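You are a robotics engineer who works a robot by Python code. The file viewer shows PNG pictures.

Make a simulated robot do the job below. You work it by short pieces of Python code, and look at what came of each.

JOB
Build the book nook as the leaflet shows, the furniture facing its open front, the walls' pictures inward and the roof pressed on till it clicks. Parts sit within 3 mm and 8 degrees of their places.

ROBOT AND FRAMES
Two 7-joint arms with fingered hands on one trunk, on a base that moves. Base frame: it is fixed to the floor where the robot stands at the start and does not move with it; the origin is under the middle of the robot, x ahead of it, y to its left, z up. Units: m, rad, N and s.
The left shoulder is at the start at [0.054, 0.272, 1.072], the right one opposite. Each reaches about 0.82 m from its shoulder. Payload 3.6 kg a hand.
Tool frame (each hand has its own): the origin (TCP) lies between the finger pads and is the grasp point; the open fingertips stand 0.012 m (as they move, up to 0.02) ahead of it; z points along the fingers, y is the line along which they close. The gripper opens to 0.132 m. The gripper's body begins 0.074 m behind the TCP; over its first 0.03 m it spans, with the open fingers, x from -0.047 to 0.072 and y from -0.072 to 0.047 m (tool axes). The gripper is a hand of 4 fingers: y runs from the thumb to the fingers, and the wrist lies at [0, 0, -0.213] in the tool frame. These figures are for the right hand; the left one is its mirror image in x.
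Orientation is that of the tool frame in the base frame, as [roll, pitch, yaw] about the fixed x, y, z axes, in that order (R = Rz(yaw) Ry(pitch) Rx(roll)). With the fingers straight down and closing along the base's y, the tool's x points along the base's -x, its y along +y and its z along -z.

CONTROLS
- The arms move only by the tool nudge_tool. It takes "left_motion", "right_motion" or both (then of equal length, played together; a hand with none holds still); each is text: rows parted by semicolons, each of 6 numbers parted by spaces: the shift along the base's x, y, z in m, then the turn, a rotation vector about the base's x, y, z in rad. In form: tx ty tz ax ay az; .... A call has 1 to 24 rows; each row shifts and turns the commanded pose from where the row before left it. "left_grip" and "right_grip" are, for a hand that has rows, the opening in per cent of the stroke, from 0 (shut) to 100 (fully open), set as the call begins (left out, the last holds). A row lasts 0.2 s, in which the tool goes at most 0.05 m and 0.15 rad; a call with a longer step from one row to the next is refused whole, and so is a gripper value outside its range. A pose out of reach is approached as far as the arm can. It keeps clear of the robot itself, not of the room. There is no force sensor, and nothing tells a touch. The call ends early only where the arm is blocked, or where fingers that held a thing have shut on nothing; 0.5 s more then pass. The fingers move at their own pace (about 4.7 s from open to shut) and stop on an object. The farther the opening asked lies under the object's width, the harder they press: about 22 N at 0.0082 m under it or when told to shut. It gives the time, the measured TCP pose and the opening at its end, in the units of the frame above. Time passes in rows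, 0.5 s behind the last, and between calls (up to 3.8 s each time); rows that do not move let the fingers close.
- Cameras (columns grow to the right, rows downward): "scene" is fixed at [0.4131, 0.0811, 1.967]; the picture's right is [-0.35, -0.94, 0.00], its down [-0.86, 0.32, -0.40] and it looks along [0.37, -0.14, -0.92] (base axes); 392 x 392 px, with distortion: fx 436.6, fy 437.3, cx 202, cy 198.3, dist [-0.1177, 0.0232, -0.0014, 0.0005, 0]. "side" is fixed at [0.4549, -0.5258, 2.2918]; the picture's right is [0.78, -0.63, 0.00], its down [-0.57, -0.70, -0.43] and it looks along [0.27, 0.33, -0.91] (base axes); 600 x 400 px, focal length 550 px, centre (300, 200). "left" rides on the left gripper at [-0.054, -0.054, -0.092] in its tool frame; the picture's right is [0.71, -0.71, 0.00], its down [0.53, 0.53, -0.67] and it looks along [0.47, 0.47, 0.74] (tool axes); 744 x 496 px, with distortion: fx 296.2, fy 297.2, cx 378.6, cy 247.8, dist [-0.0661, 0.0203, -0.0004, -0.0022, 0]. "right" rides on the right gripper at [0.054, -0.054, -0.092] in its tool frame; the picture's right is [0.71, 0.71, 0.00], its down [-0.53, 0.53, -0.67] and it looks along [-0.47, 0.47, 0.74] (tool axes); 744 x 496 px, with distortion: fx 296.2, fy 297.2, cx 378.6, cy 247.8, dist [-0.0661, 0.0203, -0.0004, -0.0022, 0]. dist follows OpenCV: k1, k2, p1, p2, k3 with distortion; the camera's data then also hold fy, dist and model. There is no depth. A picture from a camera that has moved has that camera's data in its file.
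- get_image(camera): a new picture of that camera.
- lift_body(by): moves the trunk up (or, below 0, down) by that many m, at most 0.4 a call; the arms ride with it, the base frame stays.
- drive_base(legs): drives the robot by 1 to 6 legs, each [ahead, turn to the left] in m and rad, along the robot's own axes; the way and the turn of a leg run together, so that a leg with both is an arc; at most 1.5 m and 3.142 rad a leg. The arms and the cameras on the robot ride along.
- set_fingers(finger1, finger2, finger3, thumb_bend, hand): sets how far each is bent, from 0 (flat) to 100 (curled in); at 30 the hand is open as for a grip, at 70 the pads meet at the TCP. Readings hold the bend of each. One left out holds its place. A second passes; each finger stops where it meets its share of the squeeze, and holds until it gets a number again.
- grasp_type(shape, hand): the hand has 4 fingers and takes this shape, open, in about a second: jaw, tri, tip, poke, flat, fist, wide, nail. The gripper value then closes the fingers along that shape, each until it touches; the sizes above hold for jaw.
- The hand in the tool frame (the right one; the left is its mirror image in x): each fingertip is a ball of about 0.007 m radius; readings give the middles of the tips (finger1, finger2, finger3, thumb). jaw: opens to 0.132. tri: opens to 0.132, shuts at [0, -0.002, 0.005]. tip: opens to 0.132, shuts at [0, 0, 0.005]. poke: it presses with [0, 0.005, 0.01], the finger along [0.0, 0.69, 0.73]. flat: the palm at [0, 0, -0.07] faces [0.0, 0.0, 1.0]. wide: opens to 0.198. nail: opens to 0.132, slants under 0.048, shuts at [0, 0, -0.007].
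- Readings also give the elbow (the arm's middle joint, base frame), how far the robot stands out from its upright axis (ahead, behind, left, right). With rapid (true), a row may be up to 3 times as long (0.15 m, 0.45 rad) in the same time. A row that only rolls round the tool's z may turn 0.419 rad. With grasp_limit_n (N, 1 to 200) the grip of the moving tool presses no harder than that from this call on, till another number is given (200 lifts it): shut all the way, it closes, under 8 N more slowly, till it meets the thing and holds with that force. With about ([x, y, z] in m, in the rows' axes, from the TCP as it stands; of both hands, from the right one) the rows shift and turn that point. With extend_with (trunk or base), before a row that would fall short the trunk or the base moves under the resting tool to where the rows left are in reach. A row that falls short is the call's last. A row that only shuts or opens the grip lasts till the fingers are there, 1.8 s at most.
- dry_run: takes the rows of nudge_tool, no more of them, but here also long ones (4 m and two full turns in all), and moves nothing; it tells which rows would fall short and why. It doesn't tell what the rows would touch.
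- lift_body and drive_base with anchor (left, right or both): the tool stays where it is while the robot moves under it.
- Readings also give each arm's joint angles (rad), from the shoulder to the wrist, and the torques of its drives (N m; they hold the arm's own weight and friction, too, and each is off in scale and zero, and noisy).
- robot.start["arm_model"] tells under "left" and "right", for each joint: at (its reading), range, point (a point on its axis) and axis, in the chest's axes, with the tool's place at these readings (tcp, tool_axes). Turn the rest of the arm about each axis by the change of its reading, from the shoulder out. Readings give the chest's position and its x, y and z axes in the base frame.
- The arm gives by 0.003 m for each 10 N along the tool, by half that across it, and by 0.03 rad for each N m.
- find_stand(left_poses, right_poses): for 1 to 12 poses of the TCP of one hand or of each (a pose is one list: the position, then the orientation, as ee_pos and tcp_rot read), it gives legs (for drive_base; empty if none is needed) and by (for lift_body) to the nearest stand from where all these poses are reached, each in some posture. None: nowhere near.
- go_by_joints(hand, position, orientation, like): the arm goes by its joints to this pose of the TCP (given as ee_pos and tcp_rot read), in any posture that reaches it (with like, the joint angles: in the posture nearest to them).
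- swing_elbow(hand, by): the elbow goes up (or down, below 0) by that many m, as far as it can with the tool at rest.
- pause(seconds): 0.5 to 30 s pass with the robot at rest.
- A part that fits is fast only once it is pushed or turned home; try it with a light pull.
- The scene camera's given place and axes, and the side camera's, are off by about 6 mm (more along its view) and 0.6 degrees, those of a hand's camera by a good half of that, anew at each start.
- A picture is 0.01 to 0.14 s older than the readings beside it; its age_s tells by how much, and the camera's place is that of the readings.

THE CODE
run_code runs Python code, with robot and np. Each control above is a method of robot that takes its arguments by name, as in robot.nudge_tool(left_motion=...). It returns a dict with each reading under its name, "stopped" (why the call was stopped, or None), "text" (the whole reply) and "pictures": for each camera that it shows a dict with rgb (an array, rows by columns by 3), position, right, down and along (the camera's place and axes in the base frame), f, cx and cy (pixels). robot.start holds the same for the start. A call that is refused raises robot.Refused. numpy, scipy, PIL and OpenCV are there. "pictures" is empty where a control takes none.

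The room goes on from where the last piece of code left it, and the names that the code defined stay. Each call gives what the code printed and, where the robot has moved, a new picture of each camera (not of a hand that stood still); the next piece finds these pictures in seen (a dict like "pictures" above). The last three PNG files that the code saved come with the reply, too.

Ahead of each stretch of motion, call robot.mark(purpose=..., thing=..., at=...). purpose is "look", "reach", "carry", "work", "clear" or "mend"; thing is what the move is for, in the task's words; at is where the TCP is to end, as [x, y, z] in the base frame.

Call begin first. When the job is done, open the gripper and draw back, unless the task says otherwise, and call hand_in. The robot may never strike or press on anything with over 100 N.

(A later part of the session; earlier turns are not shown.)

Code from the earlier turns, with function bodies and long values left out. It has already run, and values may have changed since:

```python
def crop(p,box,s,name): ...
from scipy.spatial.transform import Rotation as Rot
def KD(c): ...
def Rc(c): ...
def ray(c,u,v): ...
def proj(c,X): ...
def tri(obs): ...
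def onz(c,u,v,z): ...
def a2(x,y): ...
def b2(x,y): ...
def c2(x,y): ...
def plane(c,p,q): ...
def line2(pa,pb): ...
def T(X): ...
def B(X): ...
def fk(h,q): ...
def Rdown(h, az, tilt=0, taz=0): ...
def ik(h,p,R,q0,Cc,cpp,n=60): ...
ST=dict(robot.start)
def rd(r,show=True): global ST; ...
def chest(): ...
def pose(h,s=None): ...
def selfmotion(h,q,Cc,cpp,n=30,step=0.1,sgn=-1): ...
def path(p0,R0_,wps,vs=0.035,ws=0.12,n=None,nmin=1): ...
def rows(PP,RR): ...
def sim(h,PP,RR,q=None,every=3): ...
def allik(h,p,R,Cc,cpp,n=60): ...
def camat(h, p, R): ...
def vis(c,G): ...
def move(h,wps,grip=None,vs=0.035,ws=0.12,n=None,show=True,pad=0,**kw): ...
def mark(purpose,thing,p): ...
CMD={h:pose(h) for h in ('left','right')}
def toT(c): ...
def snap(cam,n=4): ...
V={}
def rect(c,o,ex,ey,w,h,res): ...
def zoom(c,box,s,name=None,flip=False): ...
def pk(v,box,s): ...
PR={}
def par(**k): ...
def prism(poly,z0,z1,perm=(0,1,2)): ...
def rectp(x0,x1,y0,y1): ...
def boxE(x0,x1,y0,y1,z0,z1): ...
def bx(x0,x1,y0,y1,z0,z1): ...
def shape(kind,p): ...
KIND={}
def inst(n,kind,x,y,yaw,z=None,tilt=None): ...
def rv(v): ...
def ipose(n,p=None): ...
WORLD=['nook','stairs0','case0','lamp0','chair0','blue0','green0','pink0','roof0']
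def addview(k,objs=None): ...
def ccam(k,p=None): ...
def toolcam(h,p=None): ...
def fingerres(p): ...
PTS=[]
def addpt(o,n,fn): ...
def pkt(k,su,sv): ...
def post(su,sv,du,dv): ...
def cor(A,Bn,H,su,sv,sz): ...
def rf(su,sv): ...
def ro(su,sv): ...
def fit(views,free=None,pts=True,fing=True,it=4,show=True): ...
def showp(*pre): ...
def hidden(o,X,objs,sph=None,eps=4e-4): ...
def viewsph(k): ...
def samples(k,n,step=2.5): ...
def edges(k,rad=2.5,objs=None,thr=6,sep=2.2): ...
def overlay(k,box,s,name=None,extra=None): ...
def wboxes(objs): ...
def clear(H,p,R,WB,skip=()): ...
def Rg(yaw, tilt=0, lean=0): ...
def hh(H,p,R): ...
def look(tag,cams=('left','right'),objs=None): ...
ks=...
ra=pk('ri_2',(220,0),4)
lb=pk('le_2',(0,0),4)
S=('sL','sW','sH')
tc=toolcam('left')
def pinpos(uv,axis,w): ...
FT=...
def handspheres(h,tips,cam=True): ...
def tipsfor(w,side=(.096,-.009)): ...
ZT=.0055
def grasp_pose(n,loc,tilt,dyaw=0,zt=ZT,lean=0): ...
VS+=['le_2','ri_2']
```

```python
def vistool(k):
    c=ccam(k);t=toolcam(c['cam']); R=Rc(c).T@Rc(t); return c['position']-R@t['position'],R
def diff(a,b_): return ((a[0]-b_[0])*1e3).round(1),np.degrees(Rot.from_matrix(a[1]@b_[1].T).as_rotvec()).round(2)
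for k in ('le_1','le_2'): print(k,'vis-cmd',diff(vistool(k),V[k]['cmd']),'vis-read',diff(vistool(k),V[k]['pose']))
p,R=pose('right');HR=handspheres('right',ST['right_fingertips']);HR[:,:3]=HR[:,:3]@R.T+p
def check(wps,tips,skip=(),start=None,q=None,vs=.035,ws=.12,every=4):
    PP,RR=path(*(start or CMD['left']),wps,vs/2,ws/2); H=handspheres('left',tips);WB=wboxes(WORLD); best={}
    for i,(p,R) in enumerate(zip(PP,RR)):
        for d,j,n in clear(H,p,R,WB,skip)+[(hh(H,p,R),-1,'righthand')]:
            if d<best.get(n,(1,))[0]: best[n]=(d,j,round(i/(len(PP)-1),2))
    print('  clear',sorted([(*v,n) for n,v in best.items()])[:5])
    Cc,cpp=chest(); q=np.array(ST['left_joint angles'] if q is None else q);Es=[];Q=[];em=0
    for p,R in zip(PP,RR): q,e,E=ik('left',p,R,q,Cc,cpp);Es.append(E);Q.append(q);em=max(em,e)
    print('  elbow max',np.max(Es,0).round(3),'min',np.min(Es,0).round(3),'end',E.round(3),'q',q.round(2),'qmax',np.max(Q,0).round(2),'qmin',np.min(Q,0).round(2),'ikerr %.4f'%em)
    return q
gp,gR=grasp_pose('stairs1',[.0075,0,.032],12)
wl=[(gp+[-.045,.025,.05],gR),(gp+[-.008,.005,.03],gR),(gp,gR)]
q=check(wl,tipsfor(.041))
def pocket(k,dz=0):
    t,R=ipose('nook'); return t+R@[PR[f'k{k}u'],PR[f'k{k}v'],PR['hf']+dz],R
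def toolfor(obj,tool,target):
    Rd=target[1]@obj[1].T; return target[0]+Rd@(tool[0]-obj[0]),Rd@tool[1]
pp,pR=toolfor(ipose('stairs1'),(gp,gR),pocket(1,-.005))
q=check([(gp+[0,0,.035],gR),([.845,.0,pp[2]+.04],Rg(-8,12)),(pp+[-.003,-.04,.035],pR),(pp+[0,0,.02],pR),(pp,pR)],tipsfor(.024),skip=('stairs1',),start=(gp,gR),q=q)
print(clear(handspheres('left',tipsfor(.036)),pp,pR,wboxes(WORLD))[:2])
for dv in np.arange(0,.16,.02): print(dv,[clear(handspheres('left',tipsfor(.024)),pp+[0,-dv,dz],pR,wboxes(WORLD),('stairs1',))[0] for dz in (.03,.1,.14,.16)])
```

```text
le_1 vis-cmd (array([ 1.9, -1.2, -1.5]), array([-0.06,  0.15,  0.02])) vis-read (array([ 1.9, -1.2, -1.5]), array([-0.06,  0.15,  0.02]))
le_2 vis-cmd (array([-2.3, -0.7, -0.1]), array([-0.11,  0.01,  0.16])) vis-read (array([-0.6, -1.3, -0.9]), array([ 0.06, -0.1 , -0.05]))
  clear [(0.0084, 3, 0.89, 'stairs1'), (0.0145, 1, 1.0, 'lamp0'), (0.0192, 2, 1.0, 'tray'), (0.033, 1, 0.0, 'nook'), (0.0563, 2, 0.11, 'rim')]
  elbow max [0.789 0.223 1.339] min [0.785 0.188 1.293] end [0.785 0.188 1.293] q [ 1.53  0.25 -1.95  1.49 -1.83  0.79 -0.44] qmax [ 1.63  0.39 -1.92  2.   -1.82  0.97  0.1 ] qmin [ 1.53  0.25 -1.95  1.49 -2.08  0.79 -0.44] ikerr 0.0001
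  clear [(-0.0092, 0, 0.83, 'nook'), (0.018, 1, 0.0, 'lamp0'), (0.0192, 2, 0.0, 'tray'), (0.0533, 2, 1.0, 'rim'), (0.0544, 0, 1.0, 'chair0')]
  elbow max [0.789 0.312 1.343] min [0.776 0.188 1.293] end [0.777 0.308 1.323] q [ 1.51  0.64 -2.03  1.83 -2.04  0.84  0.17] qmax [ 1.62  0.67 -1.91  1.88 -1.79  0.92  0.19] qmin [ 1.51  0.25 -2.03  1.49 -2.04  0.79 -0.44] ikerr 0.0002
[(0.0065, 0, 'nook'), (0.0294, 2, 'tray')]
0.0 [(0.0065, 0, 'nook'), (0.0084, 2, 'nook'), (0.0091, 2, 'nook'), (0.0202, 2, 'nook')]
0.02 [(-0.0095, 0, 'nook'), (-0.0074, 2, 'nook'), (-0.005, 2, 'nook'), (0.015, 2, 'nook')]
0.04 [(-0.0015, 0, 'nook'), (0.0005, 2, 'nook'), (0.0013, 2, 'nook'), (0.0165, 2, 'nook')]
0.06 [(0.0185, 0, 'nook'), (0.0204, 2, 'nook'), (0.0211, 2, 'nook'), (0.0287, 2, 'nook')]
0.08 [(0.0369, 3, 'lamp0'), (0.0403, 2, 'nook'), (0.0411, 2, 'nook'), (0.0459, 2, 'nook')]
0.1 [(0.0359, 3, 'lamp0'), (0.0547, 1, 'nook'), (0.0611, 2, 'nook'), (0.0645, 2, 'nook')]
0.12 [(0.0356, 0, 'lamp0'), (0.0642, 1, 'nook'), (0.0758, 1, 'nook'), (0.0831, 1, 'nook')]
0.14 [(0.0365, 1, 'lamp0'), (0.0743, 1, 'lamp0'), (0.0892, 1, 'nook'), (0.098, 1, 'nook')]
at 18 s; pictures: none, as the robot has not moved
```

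```python
mark('reach','stairs',gp)
bias=np.array([.0015,.0007,0.0005])
r=move('left',[(p+bias,R) for p,R in wl],vs=.025)
def refit(ks,insts=(),rads=(4,2.5,1.5),extra=(),show=True):
    free=[n for n in PR if n.rsplit('_',1)[0] in list(ks)+list(insts)]+list(extra)
    for rad in rads:
        for k in ks: edges(k,rad)
        fit(ks,free=free,fing=False,it=3,show=show and rad==rads[-1])
    if show:
        showp(*ks,*insts)
        for k in ks:
            if k[:2]=='le': print('vis-cmd',diff(vistool(k),V[k]['cmd']),'vis-read',diff(vistool(k),V[k]['pose']))
ks=look('3'); refit(ks)
print('vis-goal',diff(vistool(ks[0]),(gp,gR)))
overlay(ks[0],(200,0,600,330),3.5,'a.png');
```

```text
t 19.6 stopped None
  left [ 0.8536 -0.061   0.9064] y [ 0.553  0.833 -0.004] z [ 0.167 -0.115 -0.979] w 0.0411 [5.0, 57.0, 5.0, 57.0] el [0.782 0.192 1.294] q [1.52, 0.26, -1.927, 1.503, -1.829, 0.81, -0.45]
  right [ 0.8049 -0.1993  1.101 ] y [-0.692  0.634  0.345] z [ 0.253  0.661 -0.706] w 0.1321 [30.0, 30.0, 30.0, 30.0] el [ 0.582 -0.456  1.048] q [0.305, 0.428, -0.126, 2.314, -2.046, 1.7, 1.756]
  err mm [-2.1 -0.8  1.3] deg [0.01 0.37 0.17]
{'le_3': (367, 0.62), 'ri_3': (435, 0.21)}
le_3 t0=1.0(0.1) r0=0.2(0.0) t1=-1.8(0.1) r1=-0.0(0.1) t2=-0.2(0.2) r2=0.2(0.0)
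ri_3 t0=0.7(0.3) r0=-0.0(0.0) t1=0.2(0.2) r1=0.0(0.0) t2=-0.4(0.4) r2=-0.0(0.0)
vis-cmd (array([-1.3, -1.4,  1.1]), array([0.15, 0.38, 0.21])) vis-read (array([ 0.8, -0.6, -0.2]), array([0.14, 0.01, 0.04]))
vis-goal (array([ 0.2, -0.7,  1.6]), array([0.15, 0.38, 0.21]))
at 20 s; pictures: scene, left, side, a.png
```

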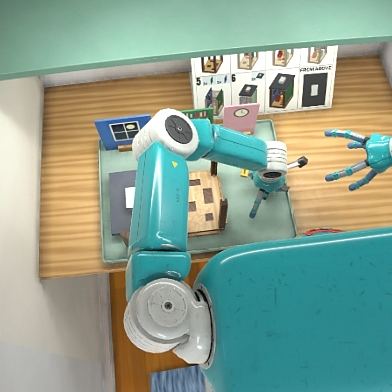

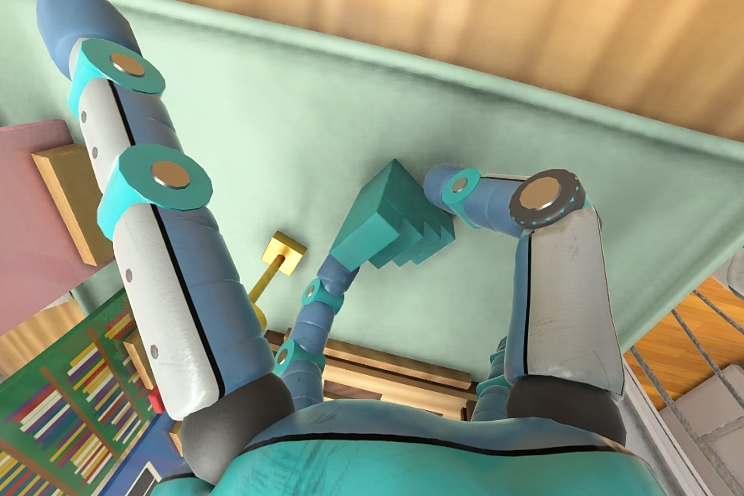

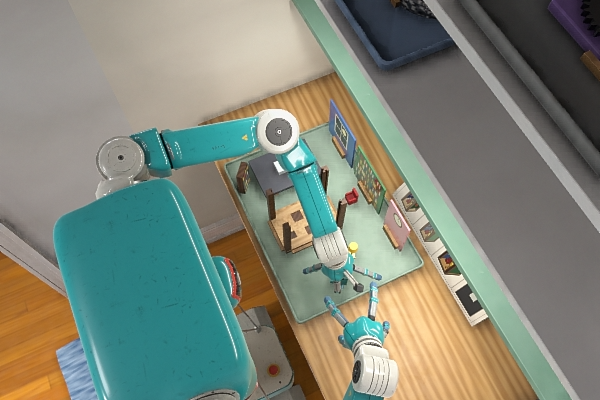

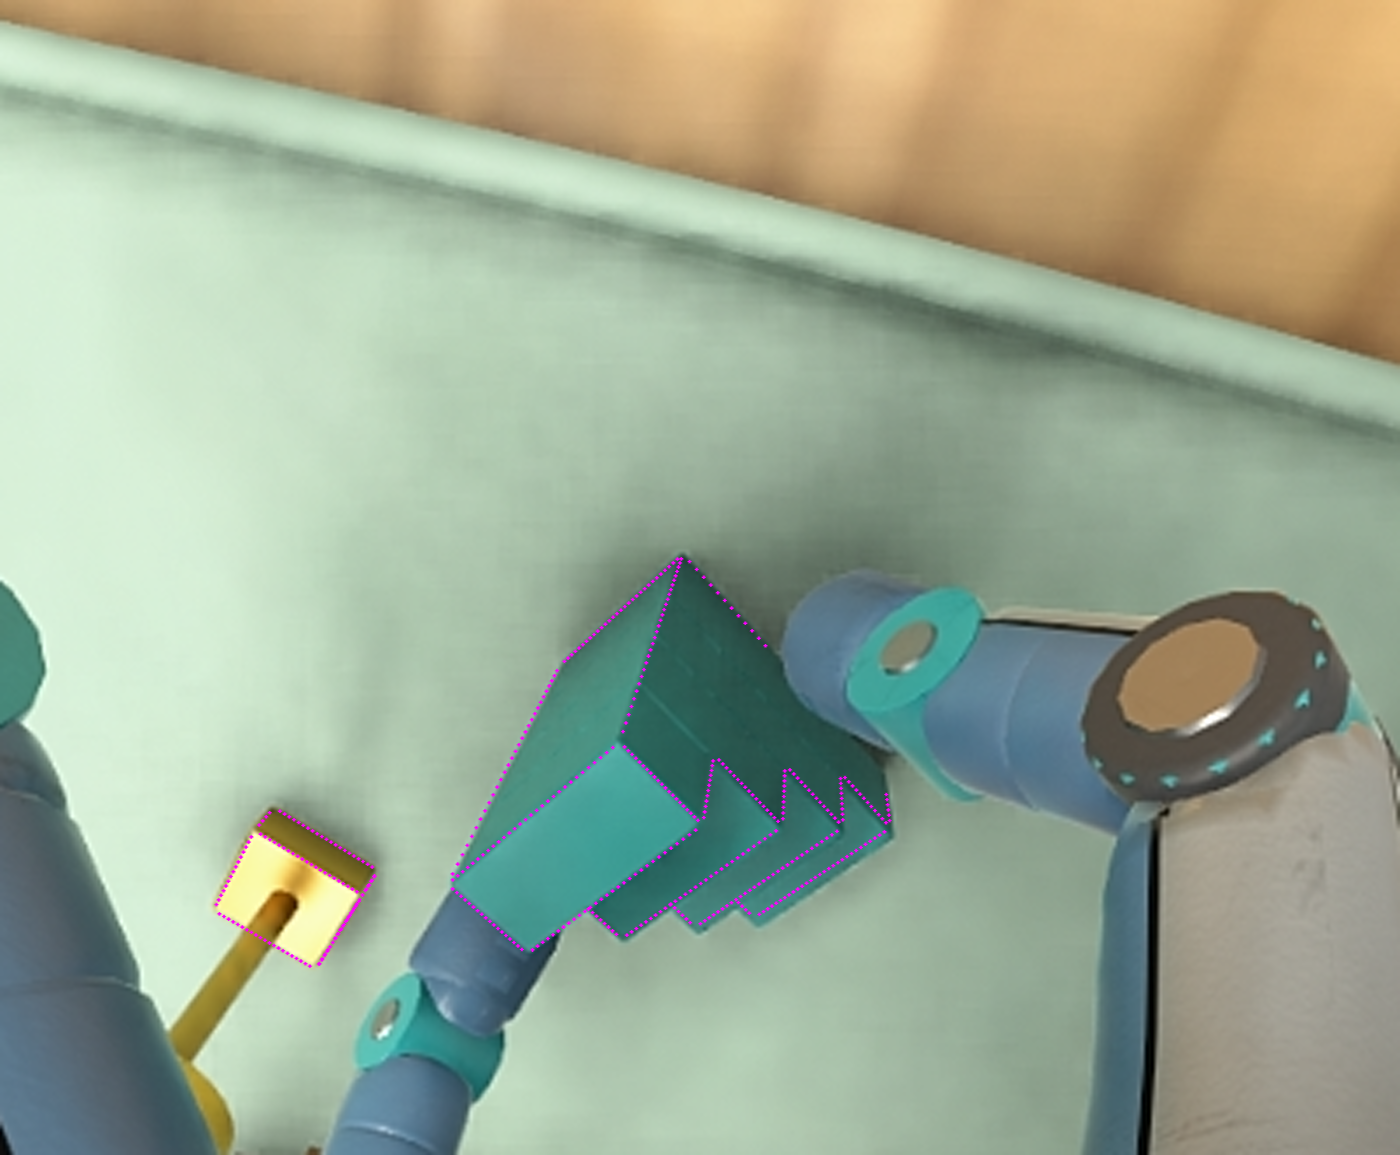

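```python
VS+=['le_3']
def full(n=2,views=None,rads=None):
    vs=views or VS
    for rad in rads or (2.5,1.5)[-n:]:
        for k in vs: edges(k,rad)
        fit(vs,it=2)
full(rads=(2.5,2,1.5)); showp('','left','right',*VS[2:],'nook','stairs1','lamp0')
overlay('le_3',(240,130,480,300),6,'a.png')
Z='0 0 0 0 0 0'
r=rd(robot.nudge_tool(left_motion=Z,left_grip=0,grasp_limit_n=9)); print(ST['left_fingertips'])
```

```text
{'sc_start': (332, 0.28), 'si_start': (350, 0.25), 'ri_tilt': (743, 0.22), 'ri_1': (360, 0.23), 'le_1': (1022, 0.16), 'le_2': (594, 0.33), 'ri_2': (659, 0.25), 'le_3': (383, 0.6), 'fing': (28, 0.4)}
{'sc_start': (322, 0.28), 'si_start': (350, 0.25), 'ri_tilt': (740, 0.2), 'ri_1': (371, 0.23), 'le_1': (1023, 0.15), 'le_2': (585, 0.35), 'ri_2': (637, 0.2), 'le_3': (371, 0.58), 'fing': (28, 0.39)}
{'sc_start': (321, 0.28), 'si_start': (351, 0.24), 'ri_tilt': (740, 0.2), 'ri_1': (368, 0.23), 'le_1': (1022, 0.15), 'le_2': (581, 0.35), 'ri_2': (632, 0.19), 'le_3': (368, 0.55), 'fing': (28, 0.38)}
 ztray=867.5(0.8) hf=15.2(0.2) ht=174.2(0.5) a=77.9(0.1) b=51.0(0.1) pw=8.0(0.0) g=2.9(0.1) gd=4.8(0.2) go=0.1(0.1) k0u=56.0(0.2) k0v=14.0(0.3) k0a=9.4(0.1) k0b=25.3(0.2) k1u=12.1(0.2) k1v=-27.0(0.2) k1a=22.3(0.1) k1b=12.4(0.1) k2u=-13.9(0.2) k2v=24.0(0.2) k2a=14.3(0.1) k2b=14.3(0.2) k3u=-49.7(0.2) k3v=-22.1(0.2) k3a=10.3(0.2) k3b=10.2(0.2) sL=43.7(0.1) sW=23.8(0.1) sH=55.7(0.2) bT=17.7(0.3) bW=49.4(0.4) bH=98.3(0.4) lW=19.8(0.2) lD=19.4(0.1) lh=7.1(0.1) lH=73.4(0.2) lr=11.1(0.1) lS=21.2(0.4) cD=27.8(0.5) cW=26.2(0.5) cH=40.3(0.4) cb=6.4(0.3) ca=5.0(3.0) ch=27.6(0.7) cs=14.0(5.0) wW=146.7(0.4) wP=92.8(0.4) wH=157.4(0.5) wT=4.6(0.1) rA=89.9(0.3) rB=63.4(0.2) rT=11.9(0.3) oA=29.7(0.2) oB=17.8(0.2) oH=18.4(0.2)
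left t0=-3.4(0.2) r0=-0.1(0.1) t1=0.2(0.3) r1=-0.3(0.1) t2=5.2(0.5) r2=-0.1(0.1)
right t0=1.0(0.8) r0=0.1(0.1) t1=-4.2(0.9) r1=0.1(0.1) t2=-0.8(0.8) r2=-0.0(0.1)
ri_tilt t0=-0.1(0.6) r0=0.0(0.1) t1=0.0(0.6) r1=-0.2(0.1) t2=0.4(0.5) r2=0.0(0.1)
ri_1 t0=-0.9(0.6) r0=-0.0(0.1) t1=0.2(0.6) r1=0.1(0.1) t2=-0.2(0.5) r2=0.0(0.1)
le_1 t0=-0.4(0.5) r0=-0.0(0.1) t1=0.2(0.5) r1=0.0(0.1) t2=0.2(0.5) r2=-0.0(0.1)
le_2 t0=-0.1(0.4) r0=-0.1(0.1) t1=0.1(0.4) r1=-0.0(0.1) t2=0.1(0.5) r2=-0.1(0.1)
ri_2 t0=0.9(0.5) r0=-0.0(0.1) t1=0.5(0.5) r1=0.1(0.1) t2=-0.4(0.5) r2=-0.0(0.1)
le_3 t0=0.6(0.4) r0=0.1(0.1) t1=-0.9(0.4) r1=-0.0(0.1) t2=-0.1(0.5) r2=0.1(0.1)
nook x=837.1(0.5) y=129.1(0.6) w=0.3(0.1)
stairs1 x=848.5(0.4) y=-56.8(0.5) w=-33.7(0.1)
lamp0 x=909.9(0.5) y=-9.2(0.5) w=-21.6(0.4)
t 21.3 stopped None
  left [ 0.8534 -0.0607  0.9066] y [ 0.555  0.832 -0.003] z [ 0.168 -0.115 -0.979] w 0.019 [16.0, 65.0, 16.0, 64.0] el [0.786 0.193 1.294] q [1.522, 0.262, -1.927, 1.506, -1.833, 0.808, -0.447]
  right [ 0.805  -0.1992  1.101 ] y [-0.692  0.634  0.345] z [ 0.253  0.661 -0.706] w 0.1321 [30.0, 30.0, 30.0, 30.0] el [ 0.582 -0.456  1.048] q [0.305, 0.428, -0.126, 2.314, -2.046, 1.7, 1.756]
[[-0.0866, 0.0007, -0.0018], [0.0002, 0.016, 0.0047], [0.0868, 0.0006, -0.0017], [-0.0004, -0.0172, 0.0049]]
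at 21 s; pictures: scene, left, side, a.png
```

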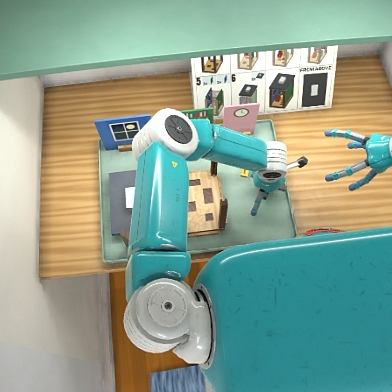

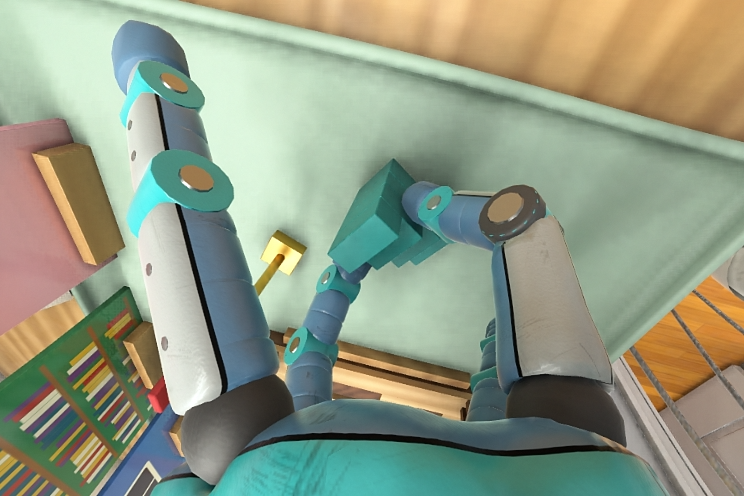

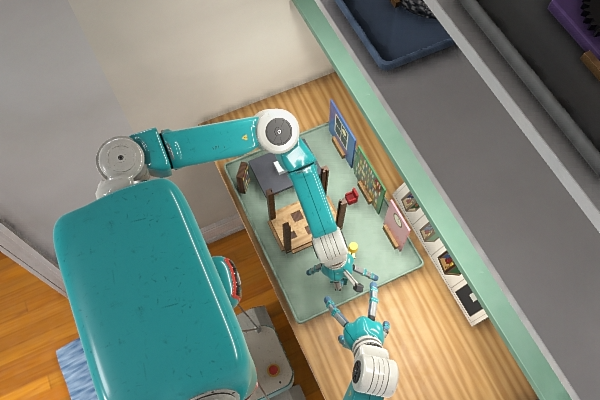

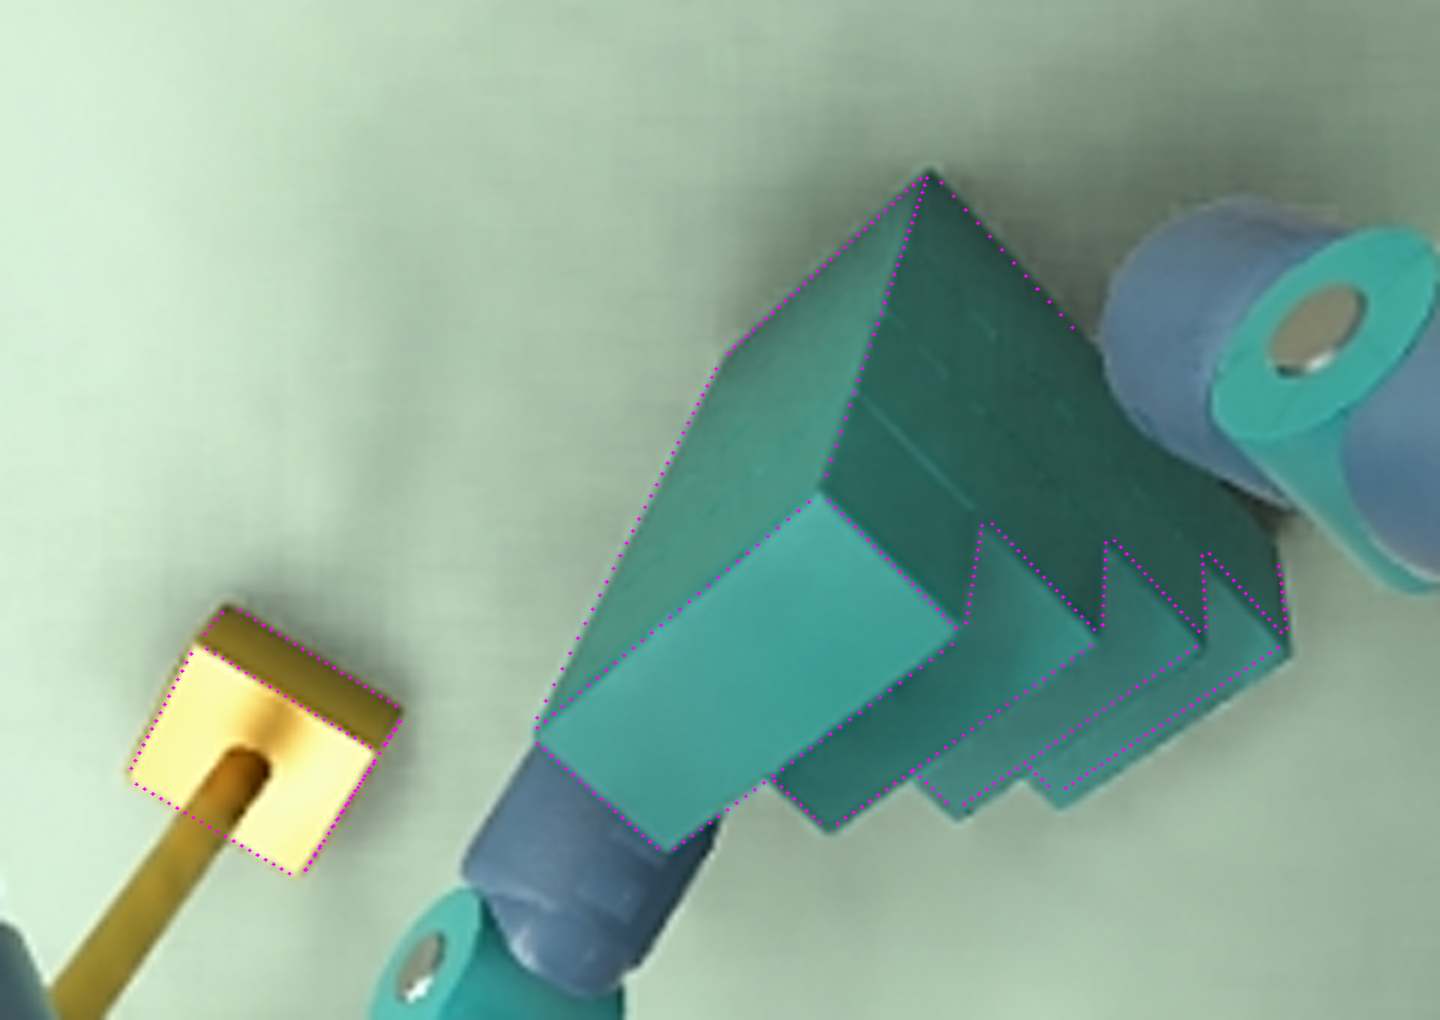

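```python
par(sB=(.004,.003))
shape0=shape
def shape(kind,p):
    if kind=='stairs':
        L,W,H,b0=p['sL'],p['sW'],p['sH'],p['sB']; pl=[(L/2,0),(-L/2,0)]; hs=[b0+(i+1)*(H-b0)/4 for i in range(4)]
        for i in range(4): pl+=[(-L/2+i*L/4,hs[i]),(-L/2+(i+1)*L/4,hs[i])]
        return prism(pl,-W/2,W/2,(0,2,1)),[bx(-L/2+i*L/4,L/2,-W/2,W/2,0,hs[i]) for i in range(4)]
    return shape0(kind,p)
PTS_old=PTS; PTS=[a for a in PTS if a[1] in ('chair0',)]
full(rads=(3,2,1.5)); showp('','left','right',*VS[2:],'nook','stairs1','lamp0')
def newinst(old,new,pose_=None,sp=.003,sa=.05):
    t,R=pose_ or ipose(old); KIND[new]=KIND[old]
    ax=np.cross([0,0,1],R[:,2]); s=np.linalg.norm(ax); ax=ax/max(s,1e-12)*np.arcsin(min(s,1)); Rz=rv(ax).T@R
    par(**{new+'_x':(t[0],sp),new+'_y':(t[1],sp),new+'_z':(t[2],sp),new+'_w':(np.arctan2(Rz[1,0],Rz[0,0]),sa),new+'_a':(ax[0],sa),new+'_b':(ax[1],sa)})
    if old in WORLD: WORLD[WORLD.index(old)]=new
def rel(tool,obj): return tool[1].T@(obj[0]-tool[0]),tool[1].T@obj[1]
def comp(a,b_): return a[0]+a[1]@b_[0],a[1]@b_[1]
newinst('stairs1','stairs2')
ks=look('4'); refit(ks,['stairs2'])
INH=rel(vistool(ks[0]),ipose('stairs2')); print(INH)
pp,pR=toolfor(ipose('stairs2'),vistool(ks[0]),pocket(1,0))
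c0=CMD['left'][0]
wl=[(c0+[-.002,.003,.04],CMD['left'][1]),([.845,.0,pp[2]+.145],Rg(-12,12)),(pp+[0,-.035,.168],pR),(pp+[0,.003,.15],pR),(pp+[.001,.002,.008],pR)]
q=check(wl,ST['left_fingertips'],skip=('stairs2',))
```

```text
{'sc_start': (296, 0.28), 'si_start': (316, 0.27), 'ri_tilt': (699, 0.18), 'ri_1': (339, 0.24), 'le_1': (935, 0.15), 'le_2': (565, 0.13), 'ri_2': (652, 0.17), 'le_3': (381, 0.19), 'fing': (28, 0.34)}
{'sc_start': (297, 0.28), 'si_start': (312, 0.26), 'ri_tilt': (689, 0.17), 'ri_1': (337, 0.21), 'le_1': (934, 0.15), 'le_2': (561, 0.11), 'ri_2': (635, 0.16), 'le_3': (371, 0.17), 'fing': (28, 0.34)}
{'sc_start': (296, 0.26), 'si_start': (312, 0.25), 'ri_tilt': (686, 0.17), 'ri_1': (333, 0.2), 'le_1': (932, 0.14), 'le_2': (557, 0.12), 'ri_2': (627, 0.15), 'le_3': (371, 0.18), 'fing': (28, 0.33)}
 ztray=866.2(0.8) hf=15.7(0.2) ht=175.3(0.5) a=78.0(0.2) b=51.1(0.1) pw=8.0(0.0) g=2.9(0.1) gd=4.8(0.2) go=0.1(0.1) k0u=56.0(0.2) k0v=13.9(0.3) k0a=9.4(0.1) k0b=25.3(0.2) k1u=12.1(0.2) k1v=-27.1(0.2) k1a=22.4(0.1) k1b=12.4(0.1) k2u=-14.0(0.2) k2v=23.9(0.2) k2a=14.3(0.2) k2b=14.4(0.2) k3u=-49.8(0.2) k3v=-22.1(0.3) k3a=10.5(0.2) k3b=10.3(0.2) sL=43.7(0.1) sW=23.7(0.1) sH=56.9(0.2) bT=17.7(0.3) bW=49.5(0.4) bH=99.0(0.5) lW=19.7(0.2) lD=19.4(0.1) lh=7.5(0.1) lH=73.9(0.2) lr=11.2(0.1) lS=21.1(0.4) cD=27.9(0.5) cW=25.7(0.5) cH=40.3(0.4) cb=6.4(0.4) ca=5.0(3.0) ch=28.2(0.6) cs=14.0(5.0) wW=146.8(0.4) wP=93.0(0.5) wH=157.8(0.6) wT=4.6(0.1) rA=90.1(0.3) rB=63.4(0.2) rT=11.9(0.3) oA=29.8(0.2) oB=17.8(0.2) oH=18.4(0.2) sB=5.1(0.2)
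left t0=-3.6(0.2) r0=0.0(0.1) t1=0.3(0.3) r1=-0.1(0.1) t2=5.4(0.5) r2=-0.1(0.1)
right t0=0.6(0.8) r0=0.3(0.1) t1=-3.3(0.9) r1=0.2(0.1) t2=-1.0(0.8) r2=-0.0(0.1)
ri_tilt t0=0.1(0.6) r0=0.0(0.1) t1=-0.0(0.6) r1=-0.1(0.1) t2=0.7(0.5) r2=0.1(0.1)
ri_1 t0=-0.8(0.6) r0=-0.1(0.1) t1=-0.0(0.6) r1=0.1(0.1) t2=-0.4(0.5) r2=0.0(0.1)
le_1 t0=-0.4(0.5) r0=0.0(0.1) t1=0.4(0.5) r1=0.0(0.1) t2=0.2(0.5) r2=-0.1(0.1)
le_2 t0=0.4(0.4) r0=-0.1(0.1) t1=0.1(0.4) r1=-0.0(0.1) t2=-0.3(0.4) r2=0.0(0.1)
ri_2 t0=0.4(0.5) r0=-0.0(0.1) t1=0.5(0.5) r1=0.1(0.1) t2=-0.4(0.5) r2=-0.1(0.1)
le_3 t0=0.3(0.4) r0=0.0(0.1) t1=-0.9(0.4) r1=0.0(0.1) t2=0.2(0.5) r2=0.0(0.1)
nook x=837.0(0.5) y=129.4(0.6) w=0.3(0.1)
stairs1 x=848.1(0.4) y=-56.7(0.5) w=-33.3(0.1)
lamp0 x=910.1(0.5) y=-8.7(0.5) w=-21.4(0.4)
{'le_4': (346, 0.16), 'ri_4': (435, 0.14)}
le_4 t0=-0.0(0.2) r0=-0.0(0.1) t1=-0.8(0.3) r1=-0.1(0.1) t2=0.2(0.2) r2=0.0(0.0)
ri_4 t0=0.3(0.3) r0=-0.0(0.0) t1=0.4(0.2) r1=0.1(0.0) t2=-0.4(0.4) r2=-0.1(0.0)
stairs2 x=848.4(0.1) y=-56.6(0.2) z=866.9(0.3) w=-33.2(0.1) a=-0.5(0.1) b=-0.4(0.1)
vis-cmd (array([-2.2, -0.4,  1.5]), array([-0.08,  0.25,  0.07])) vis-read (array([ 0. ,  0.1, -0. ]), array([-0.1 , -0.04,  0.01]))
(array([0.0144, 0.0007, 0.0376]), array([[-0.9808,  0.0081, -0.1947],
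       [ 0.0081,  1.    ,  0.0004],
       [ 0.1947, -0.0011, -0.9809]]))
  clear [(0.0073, 0, 1.0, 'nook'), (0.0155, 2, 0.0, 'tray'), (0.0177, 1, 0.0, 'lamp0'), (0.038, -1, 0.23, 'righthand'), (0.0597, 0, 1.0, 'chair0')]
  elbow max [0.789 0.346 1.434] min [0.748 0.191 1.29 ] end [0.774 0.319 1.327] q [ 1.51  0.68 -1.98  1.85 -2.    0.88  0.1 ] qmax [ 1.83  0.88 -1.8   2.05 -1.61  1.05  0.1 ] qmin [ 1.51  0.25 -1.98  1.49 -2.    0.8  -0.45] ikerr 0.0002
at 21 s; pictures: none, as the robot has not moved
```

```python
mark('carry','stairs',pp-[0,0,.005])
r=move('left',wl,vs=.028)
def predtool(k):
    return vistool(k)
cnt=[10]
def heldlook(base,cams=('left','right'),rads=(5,3,1.5),sp=.002,sa=.03):
    global INH
    cnt[0]+=1; old=[n for n in WORLD if n.startswith(base)][0]; new=base+str(cnt[0])
    ks=look(str(cnt[0]),cams)
    newinst(old,new,comp(vistool(ks[0]),INH),sp,sa)
    for k in ks: V[k]['objs']=list(WORLD)
    refit(ks,[new],rads)
    I=rel(vistool(ks[0]),ipose(new)); print('in-hand change',diff(I,INH)); INH=I
    return ks,new
ks,n=heldlook('stairs'); print('obj-pocket',diff(ipose(n),pocket(1)))
overlay(ks[0],(180,60,580,400),3.5,'a.png');overlay(ks[1],(320,60,530,250),6,'b.png');
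```

```text
t 25.1 stopped None
  left [0.8556 0.1029 0.9313] y [0.006 1.    0.005] z [ 0.194  0.004 -0.981] w 0.0191 [27.0, 65.0, 27.0, 64.0] el [0.773 0.315 1.331] q [1.529, 0.679, -1.993, 1.861, -1.984, 0.874, 0.106]
  right [ 0.8049 -0.1992  1.101 ] y [-0.692  0.634  0.345] z [ 0.253  0.661 -0.706] w 0.1321 [30.0, 30.0, 30.0, 30.0] el [ 0.582 -0.456  1.048] q [0.307, 0.428, -0.126, 2.314, -2.046, 1.702, 1.758]
  err mm [-1.4 -0.8  1.8] deg [ 0.29  0.05 -0.19]
{'le_11': (611, 0.19), 'ri_11': (543, 0.17)}
le_11 t0=1.0(0.1) r0=-0.0(0.0) t1=0.5(0.1) r1=0.1(0.0) t2=-1.3(0.1) r2=-0.0(0.0)
ri_11 t0=0.5(0.3) r0=-0.0(0.0) t1=0.5(0.2) r1=0.1(0.0) t2=-0.6(0.4) r2=-0.1(0.0)
stairs11 x=849.7(0.1) y=103.5(0.1) z=890.9(0.2) w=0.4(0.2) a=0.6(0.1) b=0.2(0.1)
vis-cmd (array([-0.5, -1.1,  0.9]), array([ 0.25,  0.17, -0.13])) vis-read (array([ 1. , -0.3, -0.9]), array([-0.04,  0.12,  0.07]))
in-hand change (array([-0.1,  0. , -0.1]), array([-0.4 ,  0.06, -0.12]))
obj-pocket (array([0.5, 1.1, 9. ]), array([0.62, 0.23, 0.06]))
at 25 s; pictures: scene, left, side, a.png, b.png
```

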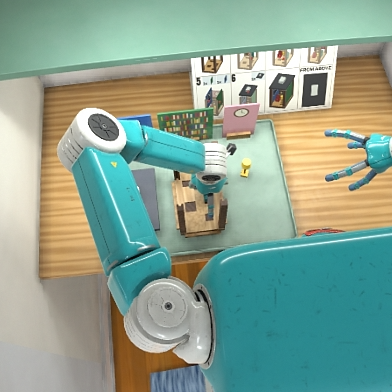

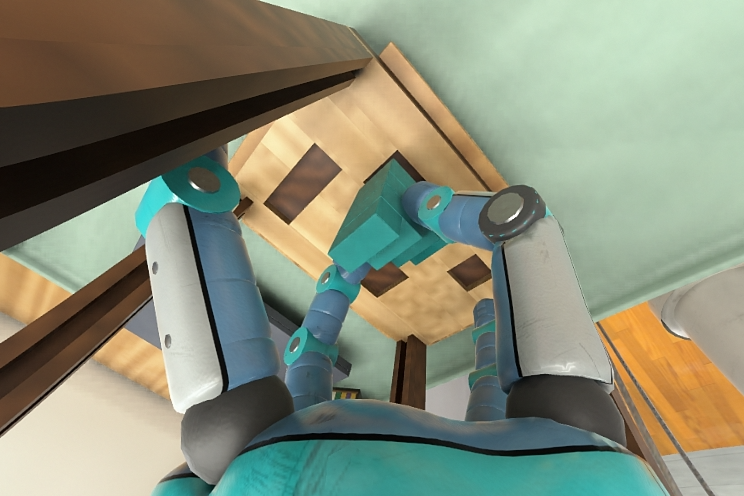

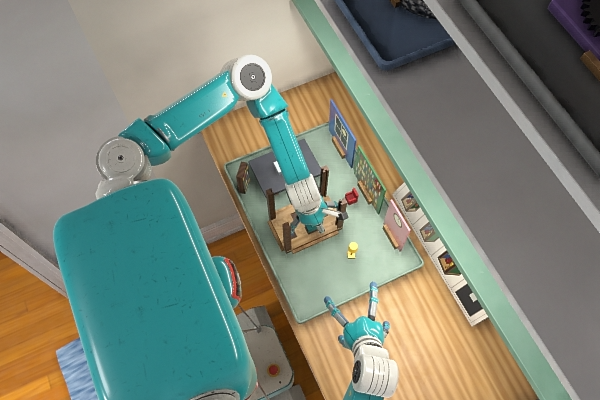

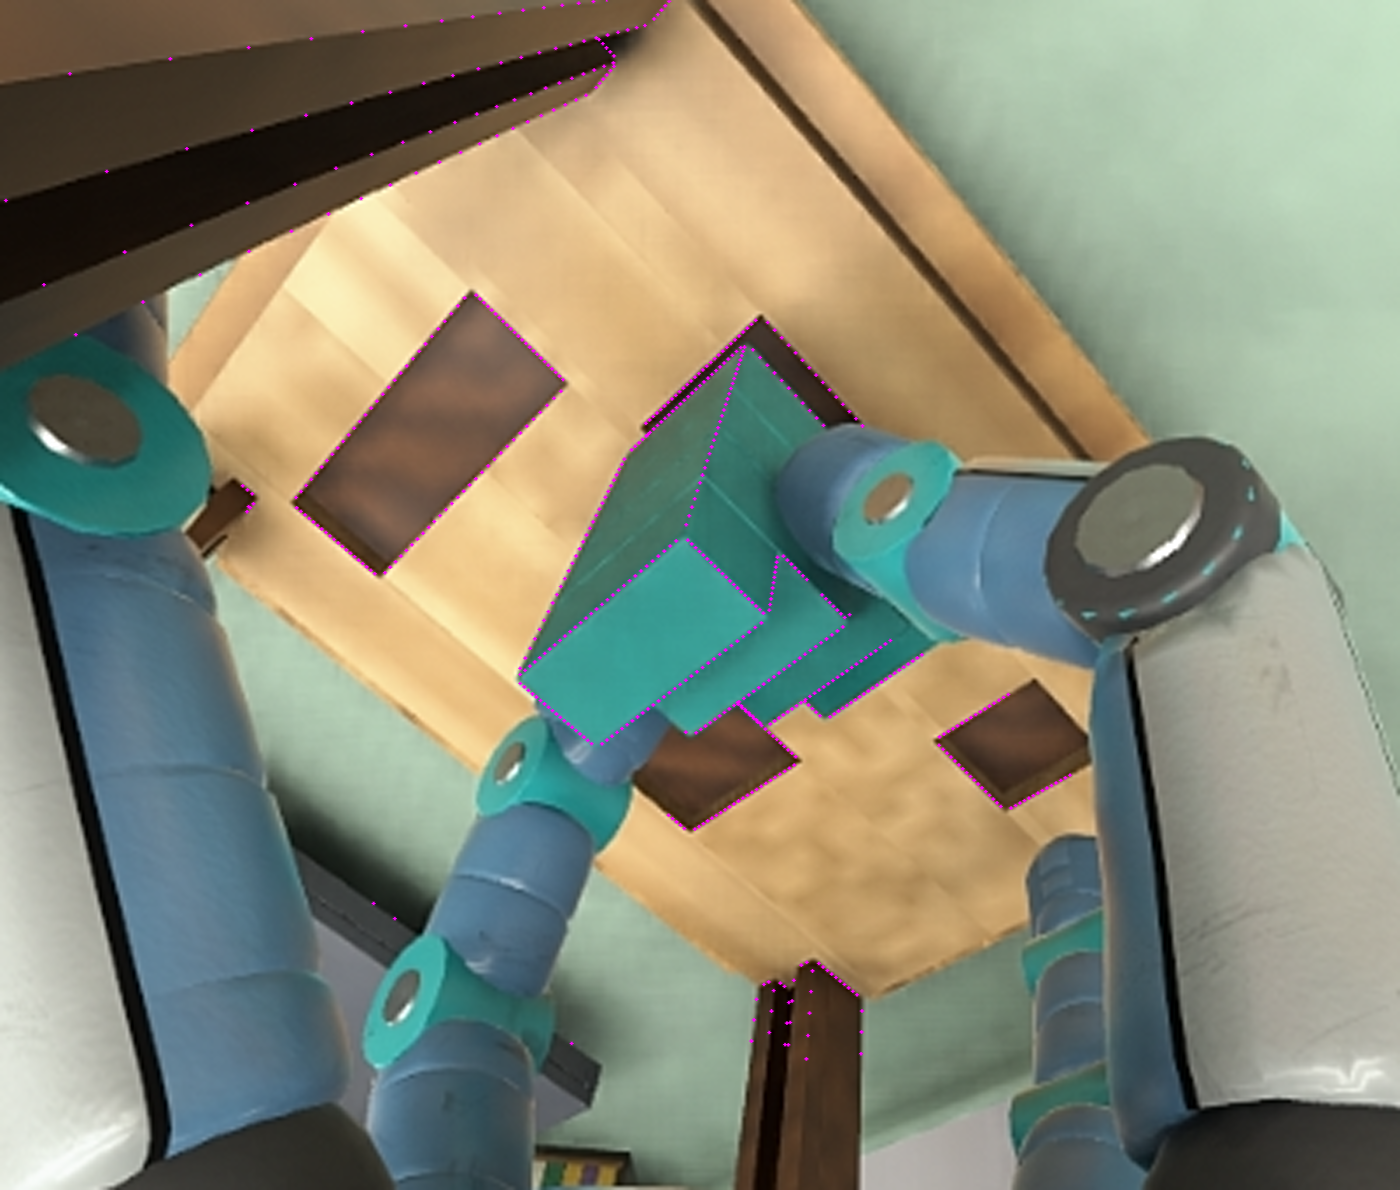

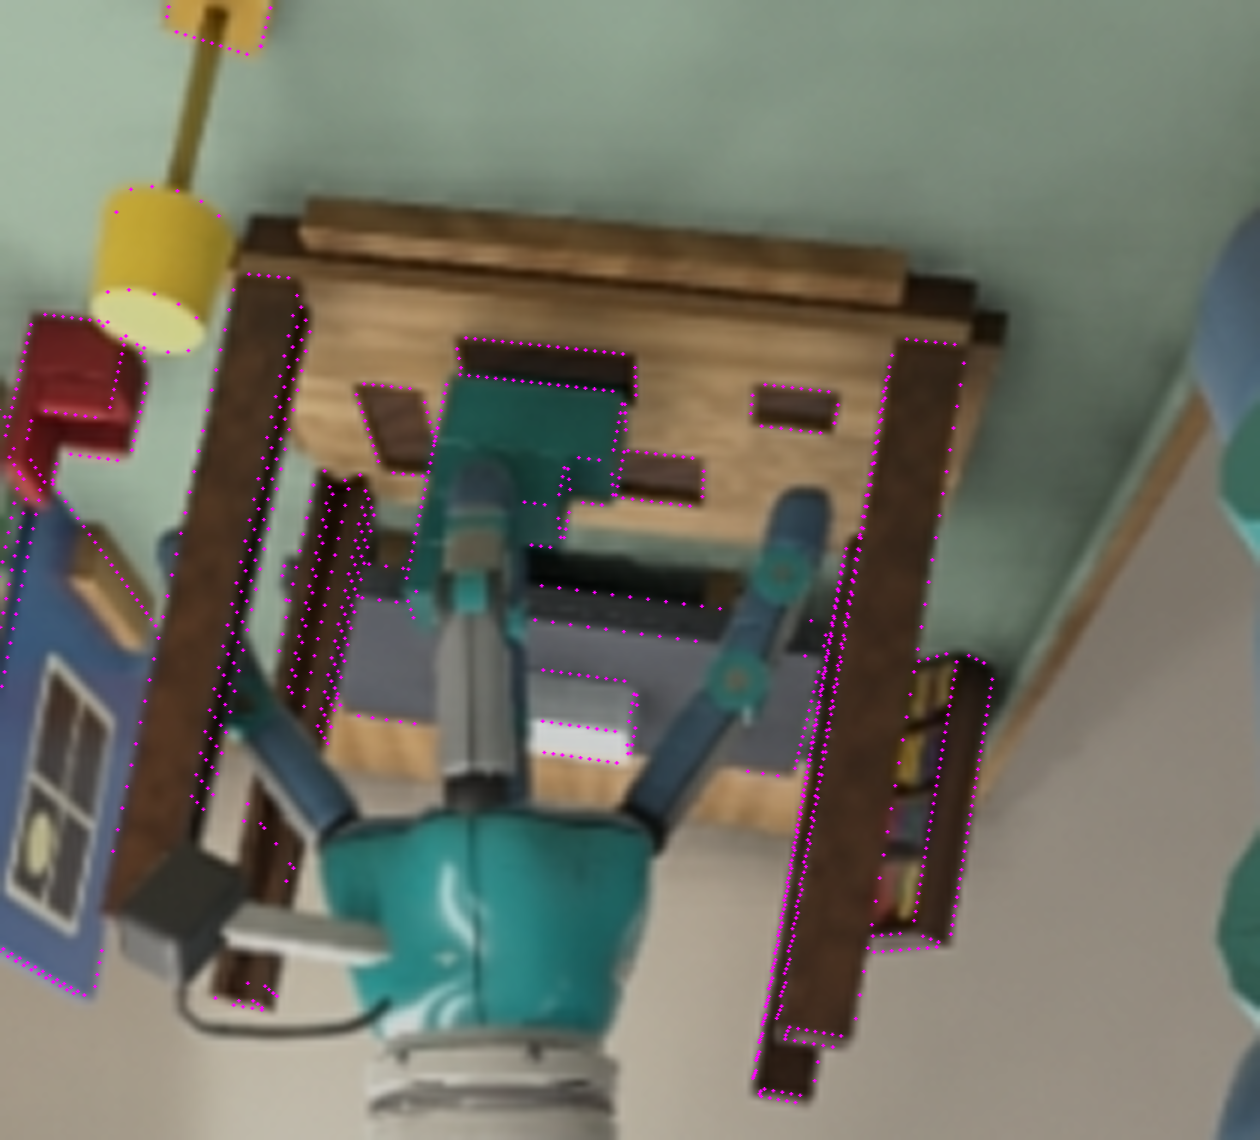

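```python
VS+=ks; full(rads=(1.5,)); showp('','left','nook')
print('obj-pocket',diff(ipose(n),pocket(1)))
def corr(n,target,k=None):
    # commanded tool pose that takes the held part to target
    o=ipose(n); vt=vistool(k or ks[0]); p,R=toolfor(o,vt,target); Rd=R@vt[1].T
    return CMD['left'][0]+p-vt[0],Rd@CMD['left'][1]
p,R=corr(n,pocket(1,.0015))
r=move('left',[(p,R)],n=2)
ks,n=heldlook('stairs',rads=(3,1.5)); print('obj-pocket',diff(ipose(n),pocket(1)),ST['left_joint torques'])
```

```text
{'sc_start': (302, 0.25), 'si_start': (312, 0.25), 'ri_tilt': (691, 0.17), 'ri_1': (332, 0.22), 'le_1': (934, 0.14), 'le_2': (559, 0.12), 'ri_2': (629, 0.16), 'le_3': (371, 0.18), 'le_11': (611, 0.11), 'ri_11': (543, 0.17), 'fing': (28, 0.35)}
 ztray=866.9(0.7) hf=15.7(0.2) ht=175.1(0.5) a=77.9(0.1) b=51.0(0.1) pw=8.0(0.0) g=2.9(0.0) gd=4.9(0.2) go=0.0(0.0) k0u=56.0(0.1) k0v=13.9(0.1) k0a=9.4(0.0) k0b=25.4(0.1) k1u=12.1(0.1) k1v=-27.1(0.1) k1a=22.4(0.1) k1b=12.4(0.1) k2u=-14.0(0.1) k2v=23.9(0.2) k2a=14.3(0.1) k2b=14.4(0.1) k3u=-49.9(0.2) k3v=-22.0(0.2) k3a=10.5(0.1) k3b=10.3(0.2) sL=43.7(0.1) sW=23.7(0.1) sH=56.8(0.2) bT=17.9(0.3) bW=49.4(0.4) bH=99.0(0.4) lW=19.7(0.2) lD=19.3(0.1) lh=7.5(0.1) lH=73.8(0.2) lr=11.2(0.1) lS=21.1(0.3) cD=27.8(0.4) cW=25.7(0.5) cH=40.3(0.3) cb=6.3(0.3) ca=5.0(3.0) ch=28.4(0.5) cs=14.0(5.0) wW=146.6(0.4) wP=92.8(0.4) wH=157.5(0.5) wT=4.6(0.1) rA=90.0(0.3) rB=63.4(0.2) rT=11.8(0.2) oA=29.7(0.2) oB=17.8(0.2) oH=18.4(0.2) sB=5.1(0.2)
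left t0=-3.6(0.2) r0=0.0(0.1) t1=0.3(0.3) r1=-0.1(0.1) t2=5.3(0.5) r2=-0.1(0.1)
nook x=836.7(0.4) y=129.0(0.5) w=0.4(0.1)
obj-pocket (array([0.5, 1.1, 9. ]), array([0.63, 0.21, 0.05]))
t 25.9 stopped None
  left [0.8548 0.1024 0.9231] y [ 0.007  1.    -0.01 ] z [ 0.199 -0.012 -0.98 ] w 0.019 [27.0, 65.0, 27.0, 64.0] el [0.773 0.32  1.324] q [1.504, 0.682, -1.995, 1.855, -2.019, 0.855, 0.12]
  right [ 0.805 -0.199  1.101] y [-0.692  0.634  0.345] z [ 0.253  0.661 -0.706] w 0.1321 [30.0, 30.0, 30.0, 30.0] el [ 0.582 -0.456  1.048] q [0.307, 0.428, -0.126, 2.314, -2.046, 1.702, 1.758]
  err mm [-1.6 -0.6  1.1] deg [ 0.   -0.02 -0.21]
{'le_12': (603, 0.19), 'ri_12': (541, 0.19)}
le_12 t0=-0.7(0.1) r0=0.1(0.0) t1=0.1(0.1) r1=0.1(0.0) t2=0.6(0.1) r2=-0.0(0.0)
ri_12 t0=0.3(0.3) r0=-0.0(0.0) t1=0.3(0.2) r1=0.1(0.0) t2=-0.4(0.4) r2=-0.0(0.0)
stairs12 x=849.4(0.1) y=102.7(0.1) z=883.9(0.2) w=0.5(0.2) a=-0.3(0.1) b=-0.3(0.1)
vis-cmd (array([-0.7, -0.3,  1. ]), array([-0.11,  0.07, -0.12])) vis-read (array([ 1. ,  0.3, -0.1]), array([-0.12,  0.09,  0.08]))
in-hand change (array([-0.4, -0.2, -0.4]), array([-0.05, -0.17, -0.13]))
obj-pocket (array([0.4, 0.7, 1.3]), array([-0.35, -0.25,  0.12])) [12.82, 2.23, 5.22, 0.15, -0.07, 0.12, 0.16]
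at 26 s; pictures: scene, left, side
```

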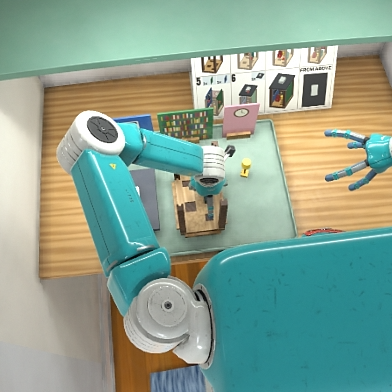

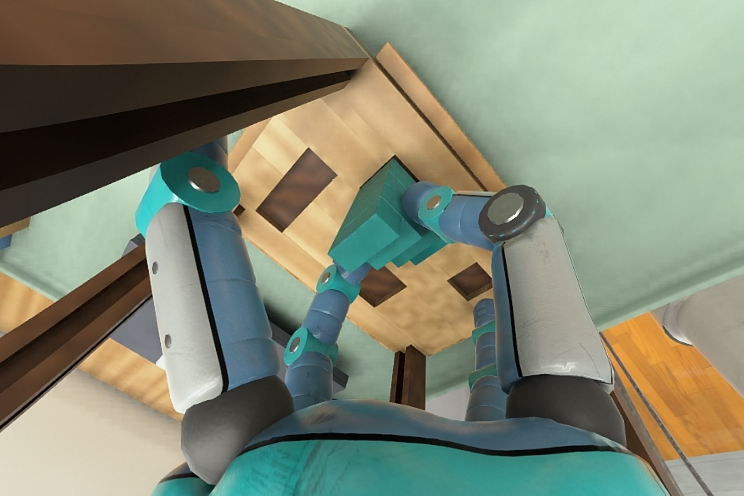

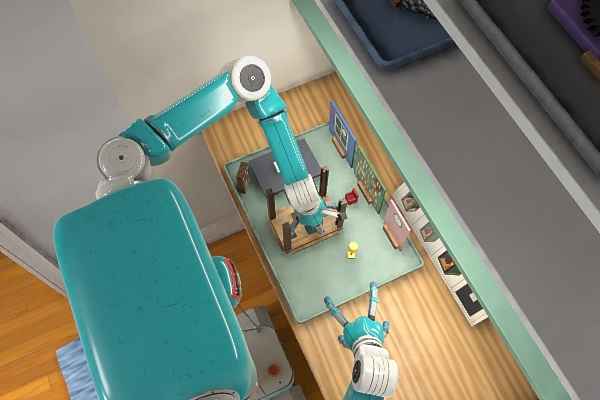

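```python
def steps(ds,h='left',show=True,**kw):
    p,R=CMD[h]; PP=np.vstack([p,p+np.cumsum(np.array(ds,float),0)]); RR=[R]*len(PP)
    r=rd(robot.nudge_tool(**{h+'_motion':';'.join(rows(PP,RR))},**kw),False)
    CMD[h]=(PP[-1],R) if not r['stopped'] else pose(h)
    if show: print('t',r['time'],r['stopped'],pose(h)[0],'err',diff(pose(h),(PP[-1],R)),'w',r[h+'_width'],r[h+'_bend'],'tq',r[h+'_joint torques'])
    return r
r=steps([[-.0004,-.0007,0],[0,0,-.002],[0,0,-.0025],[0,0,-.002]])
ks,n=heldlook('stairs',rads=(4,2.5,1.5)); print('obj-pocket',diff(ipose(n),pocket(1)))
overlay(ks[0],(280,110,480,290),5,'a.png');
```

```text
t 27.0 None [0.8555 0.1007 0.9163] err (array([-0.5, -1.6,  0.8]), array([ 0.  , -0.08, -0.21])) w 0.019 [27.0, 65.0, 27.0, 64.0] tq [13.37, 2.17, 5.0, -0.17, 0.08, 0.1, 0.09]
{'le_13': (559, 0.14), 'ri_13': (525, 0.18)}
le_13 t0=0.3(0.1) r0=-0.0(0.0) t1=-0.1(0.1) r1=0.1(0.0) t2=0.6(0.1) r2=0.0(0.0)
ri_13 t0=0.3(0.3) r0=-0.0(0.0) t1=0.2(0.2) r1=0.1(0.0) t2=-0.3(0.4) r2=-0.0(0.0)
stairs13 x=848.8(0.1) y=102.3(0.2) z=877.2(0.2) w=0.4(0.2) a=0.2(0.2) b=0.2(0.1)
vis-cmd (array([-0.4, -0.6,  1.1]), array([-0.13, -0.02, -0.13])) vis-read (array([0.2, 1. , 0.3]), array([-0.14,  0.06,  0.08]))
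in-hand change (array([0.6, 0.6, 0.1]), array([-0.53,  0.5 ,  0.15]))
obj-pocket (array([-0.2,  0.2, -5.4]), array([0.18, 0.16, 0.07]))
at 27 s; pictures: scene, left, side, a.png
```

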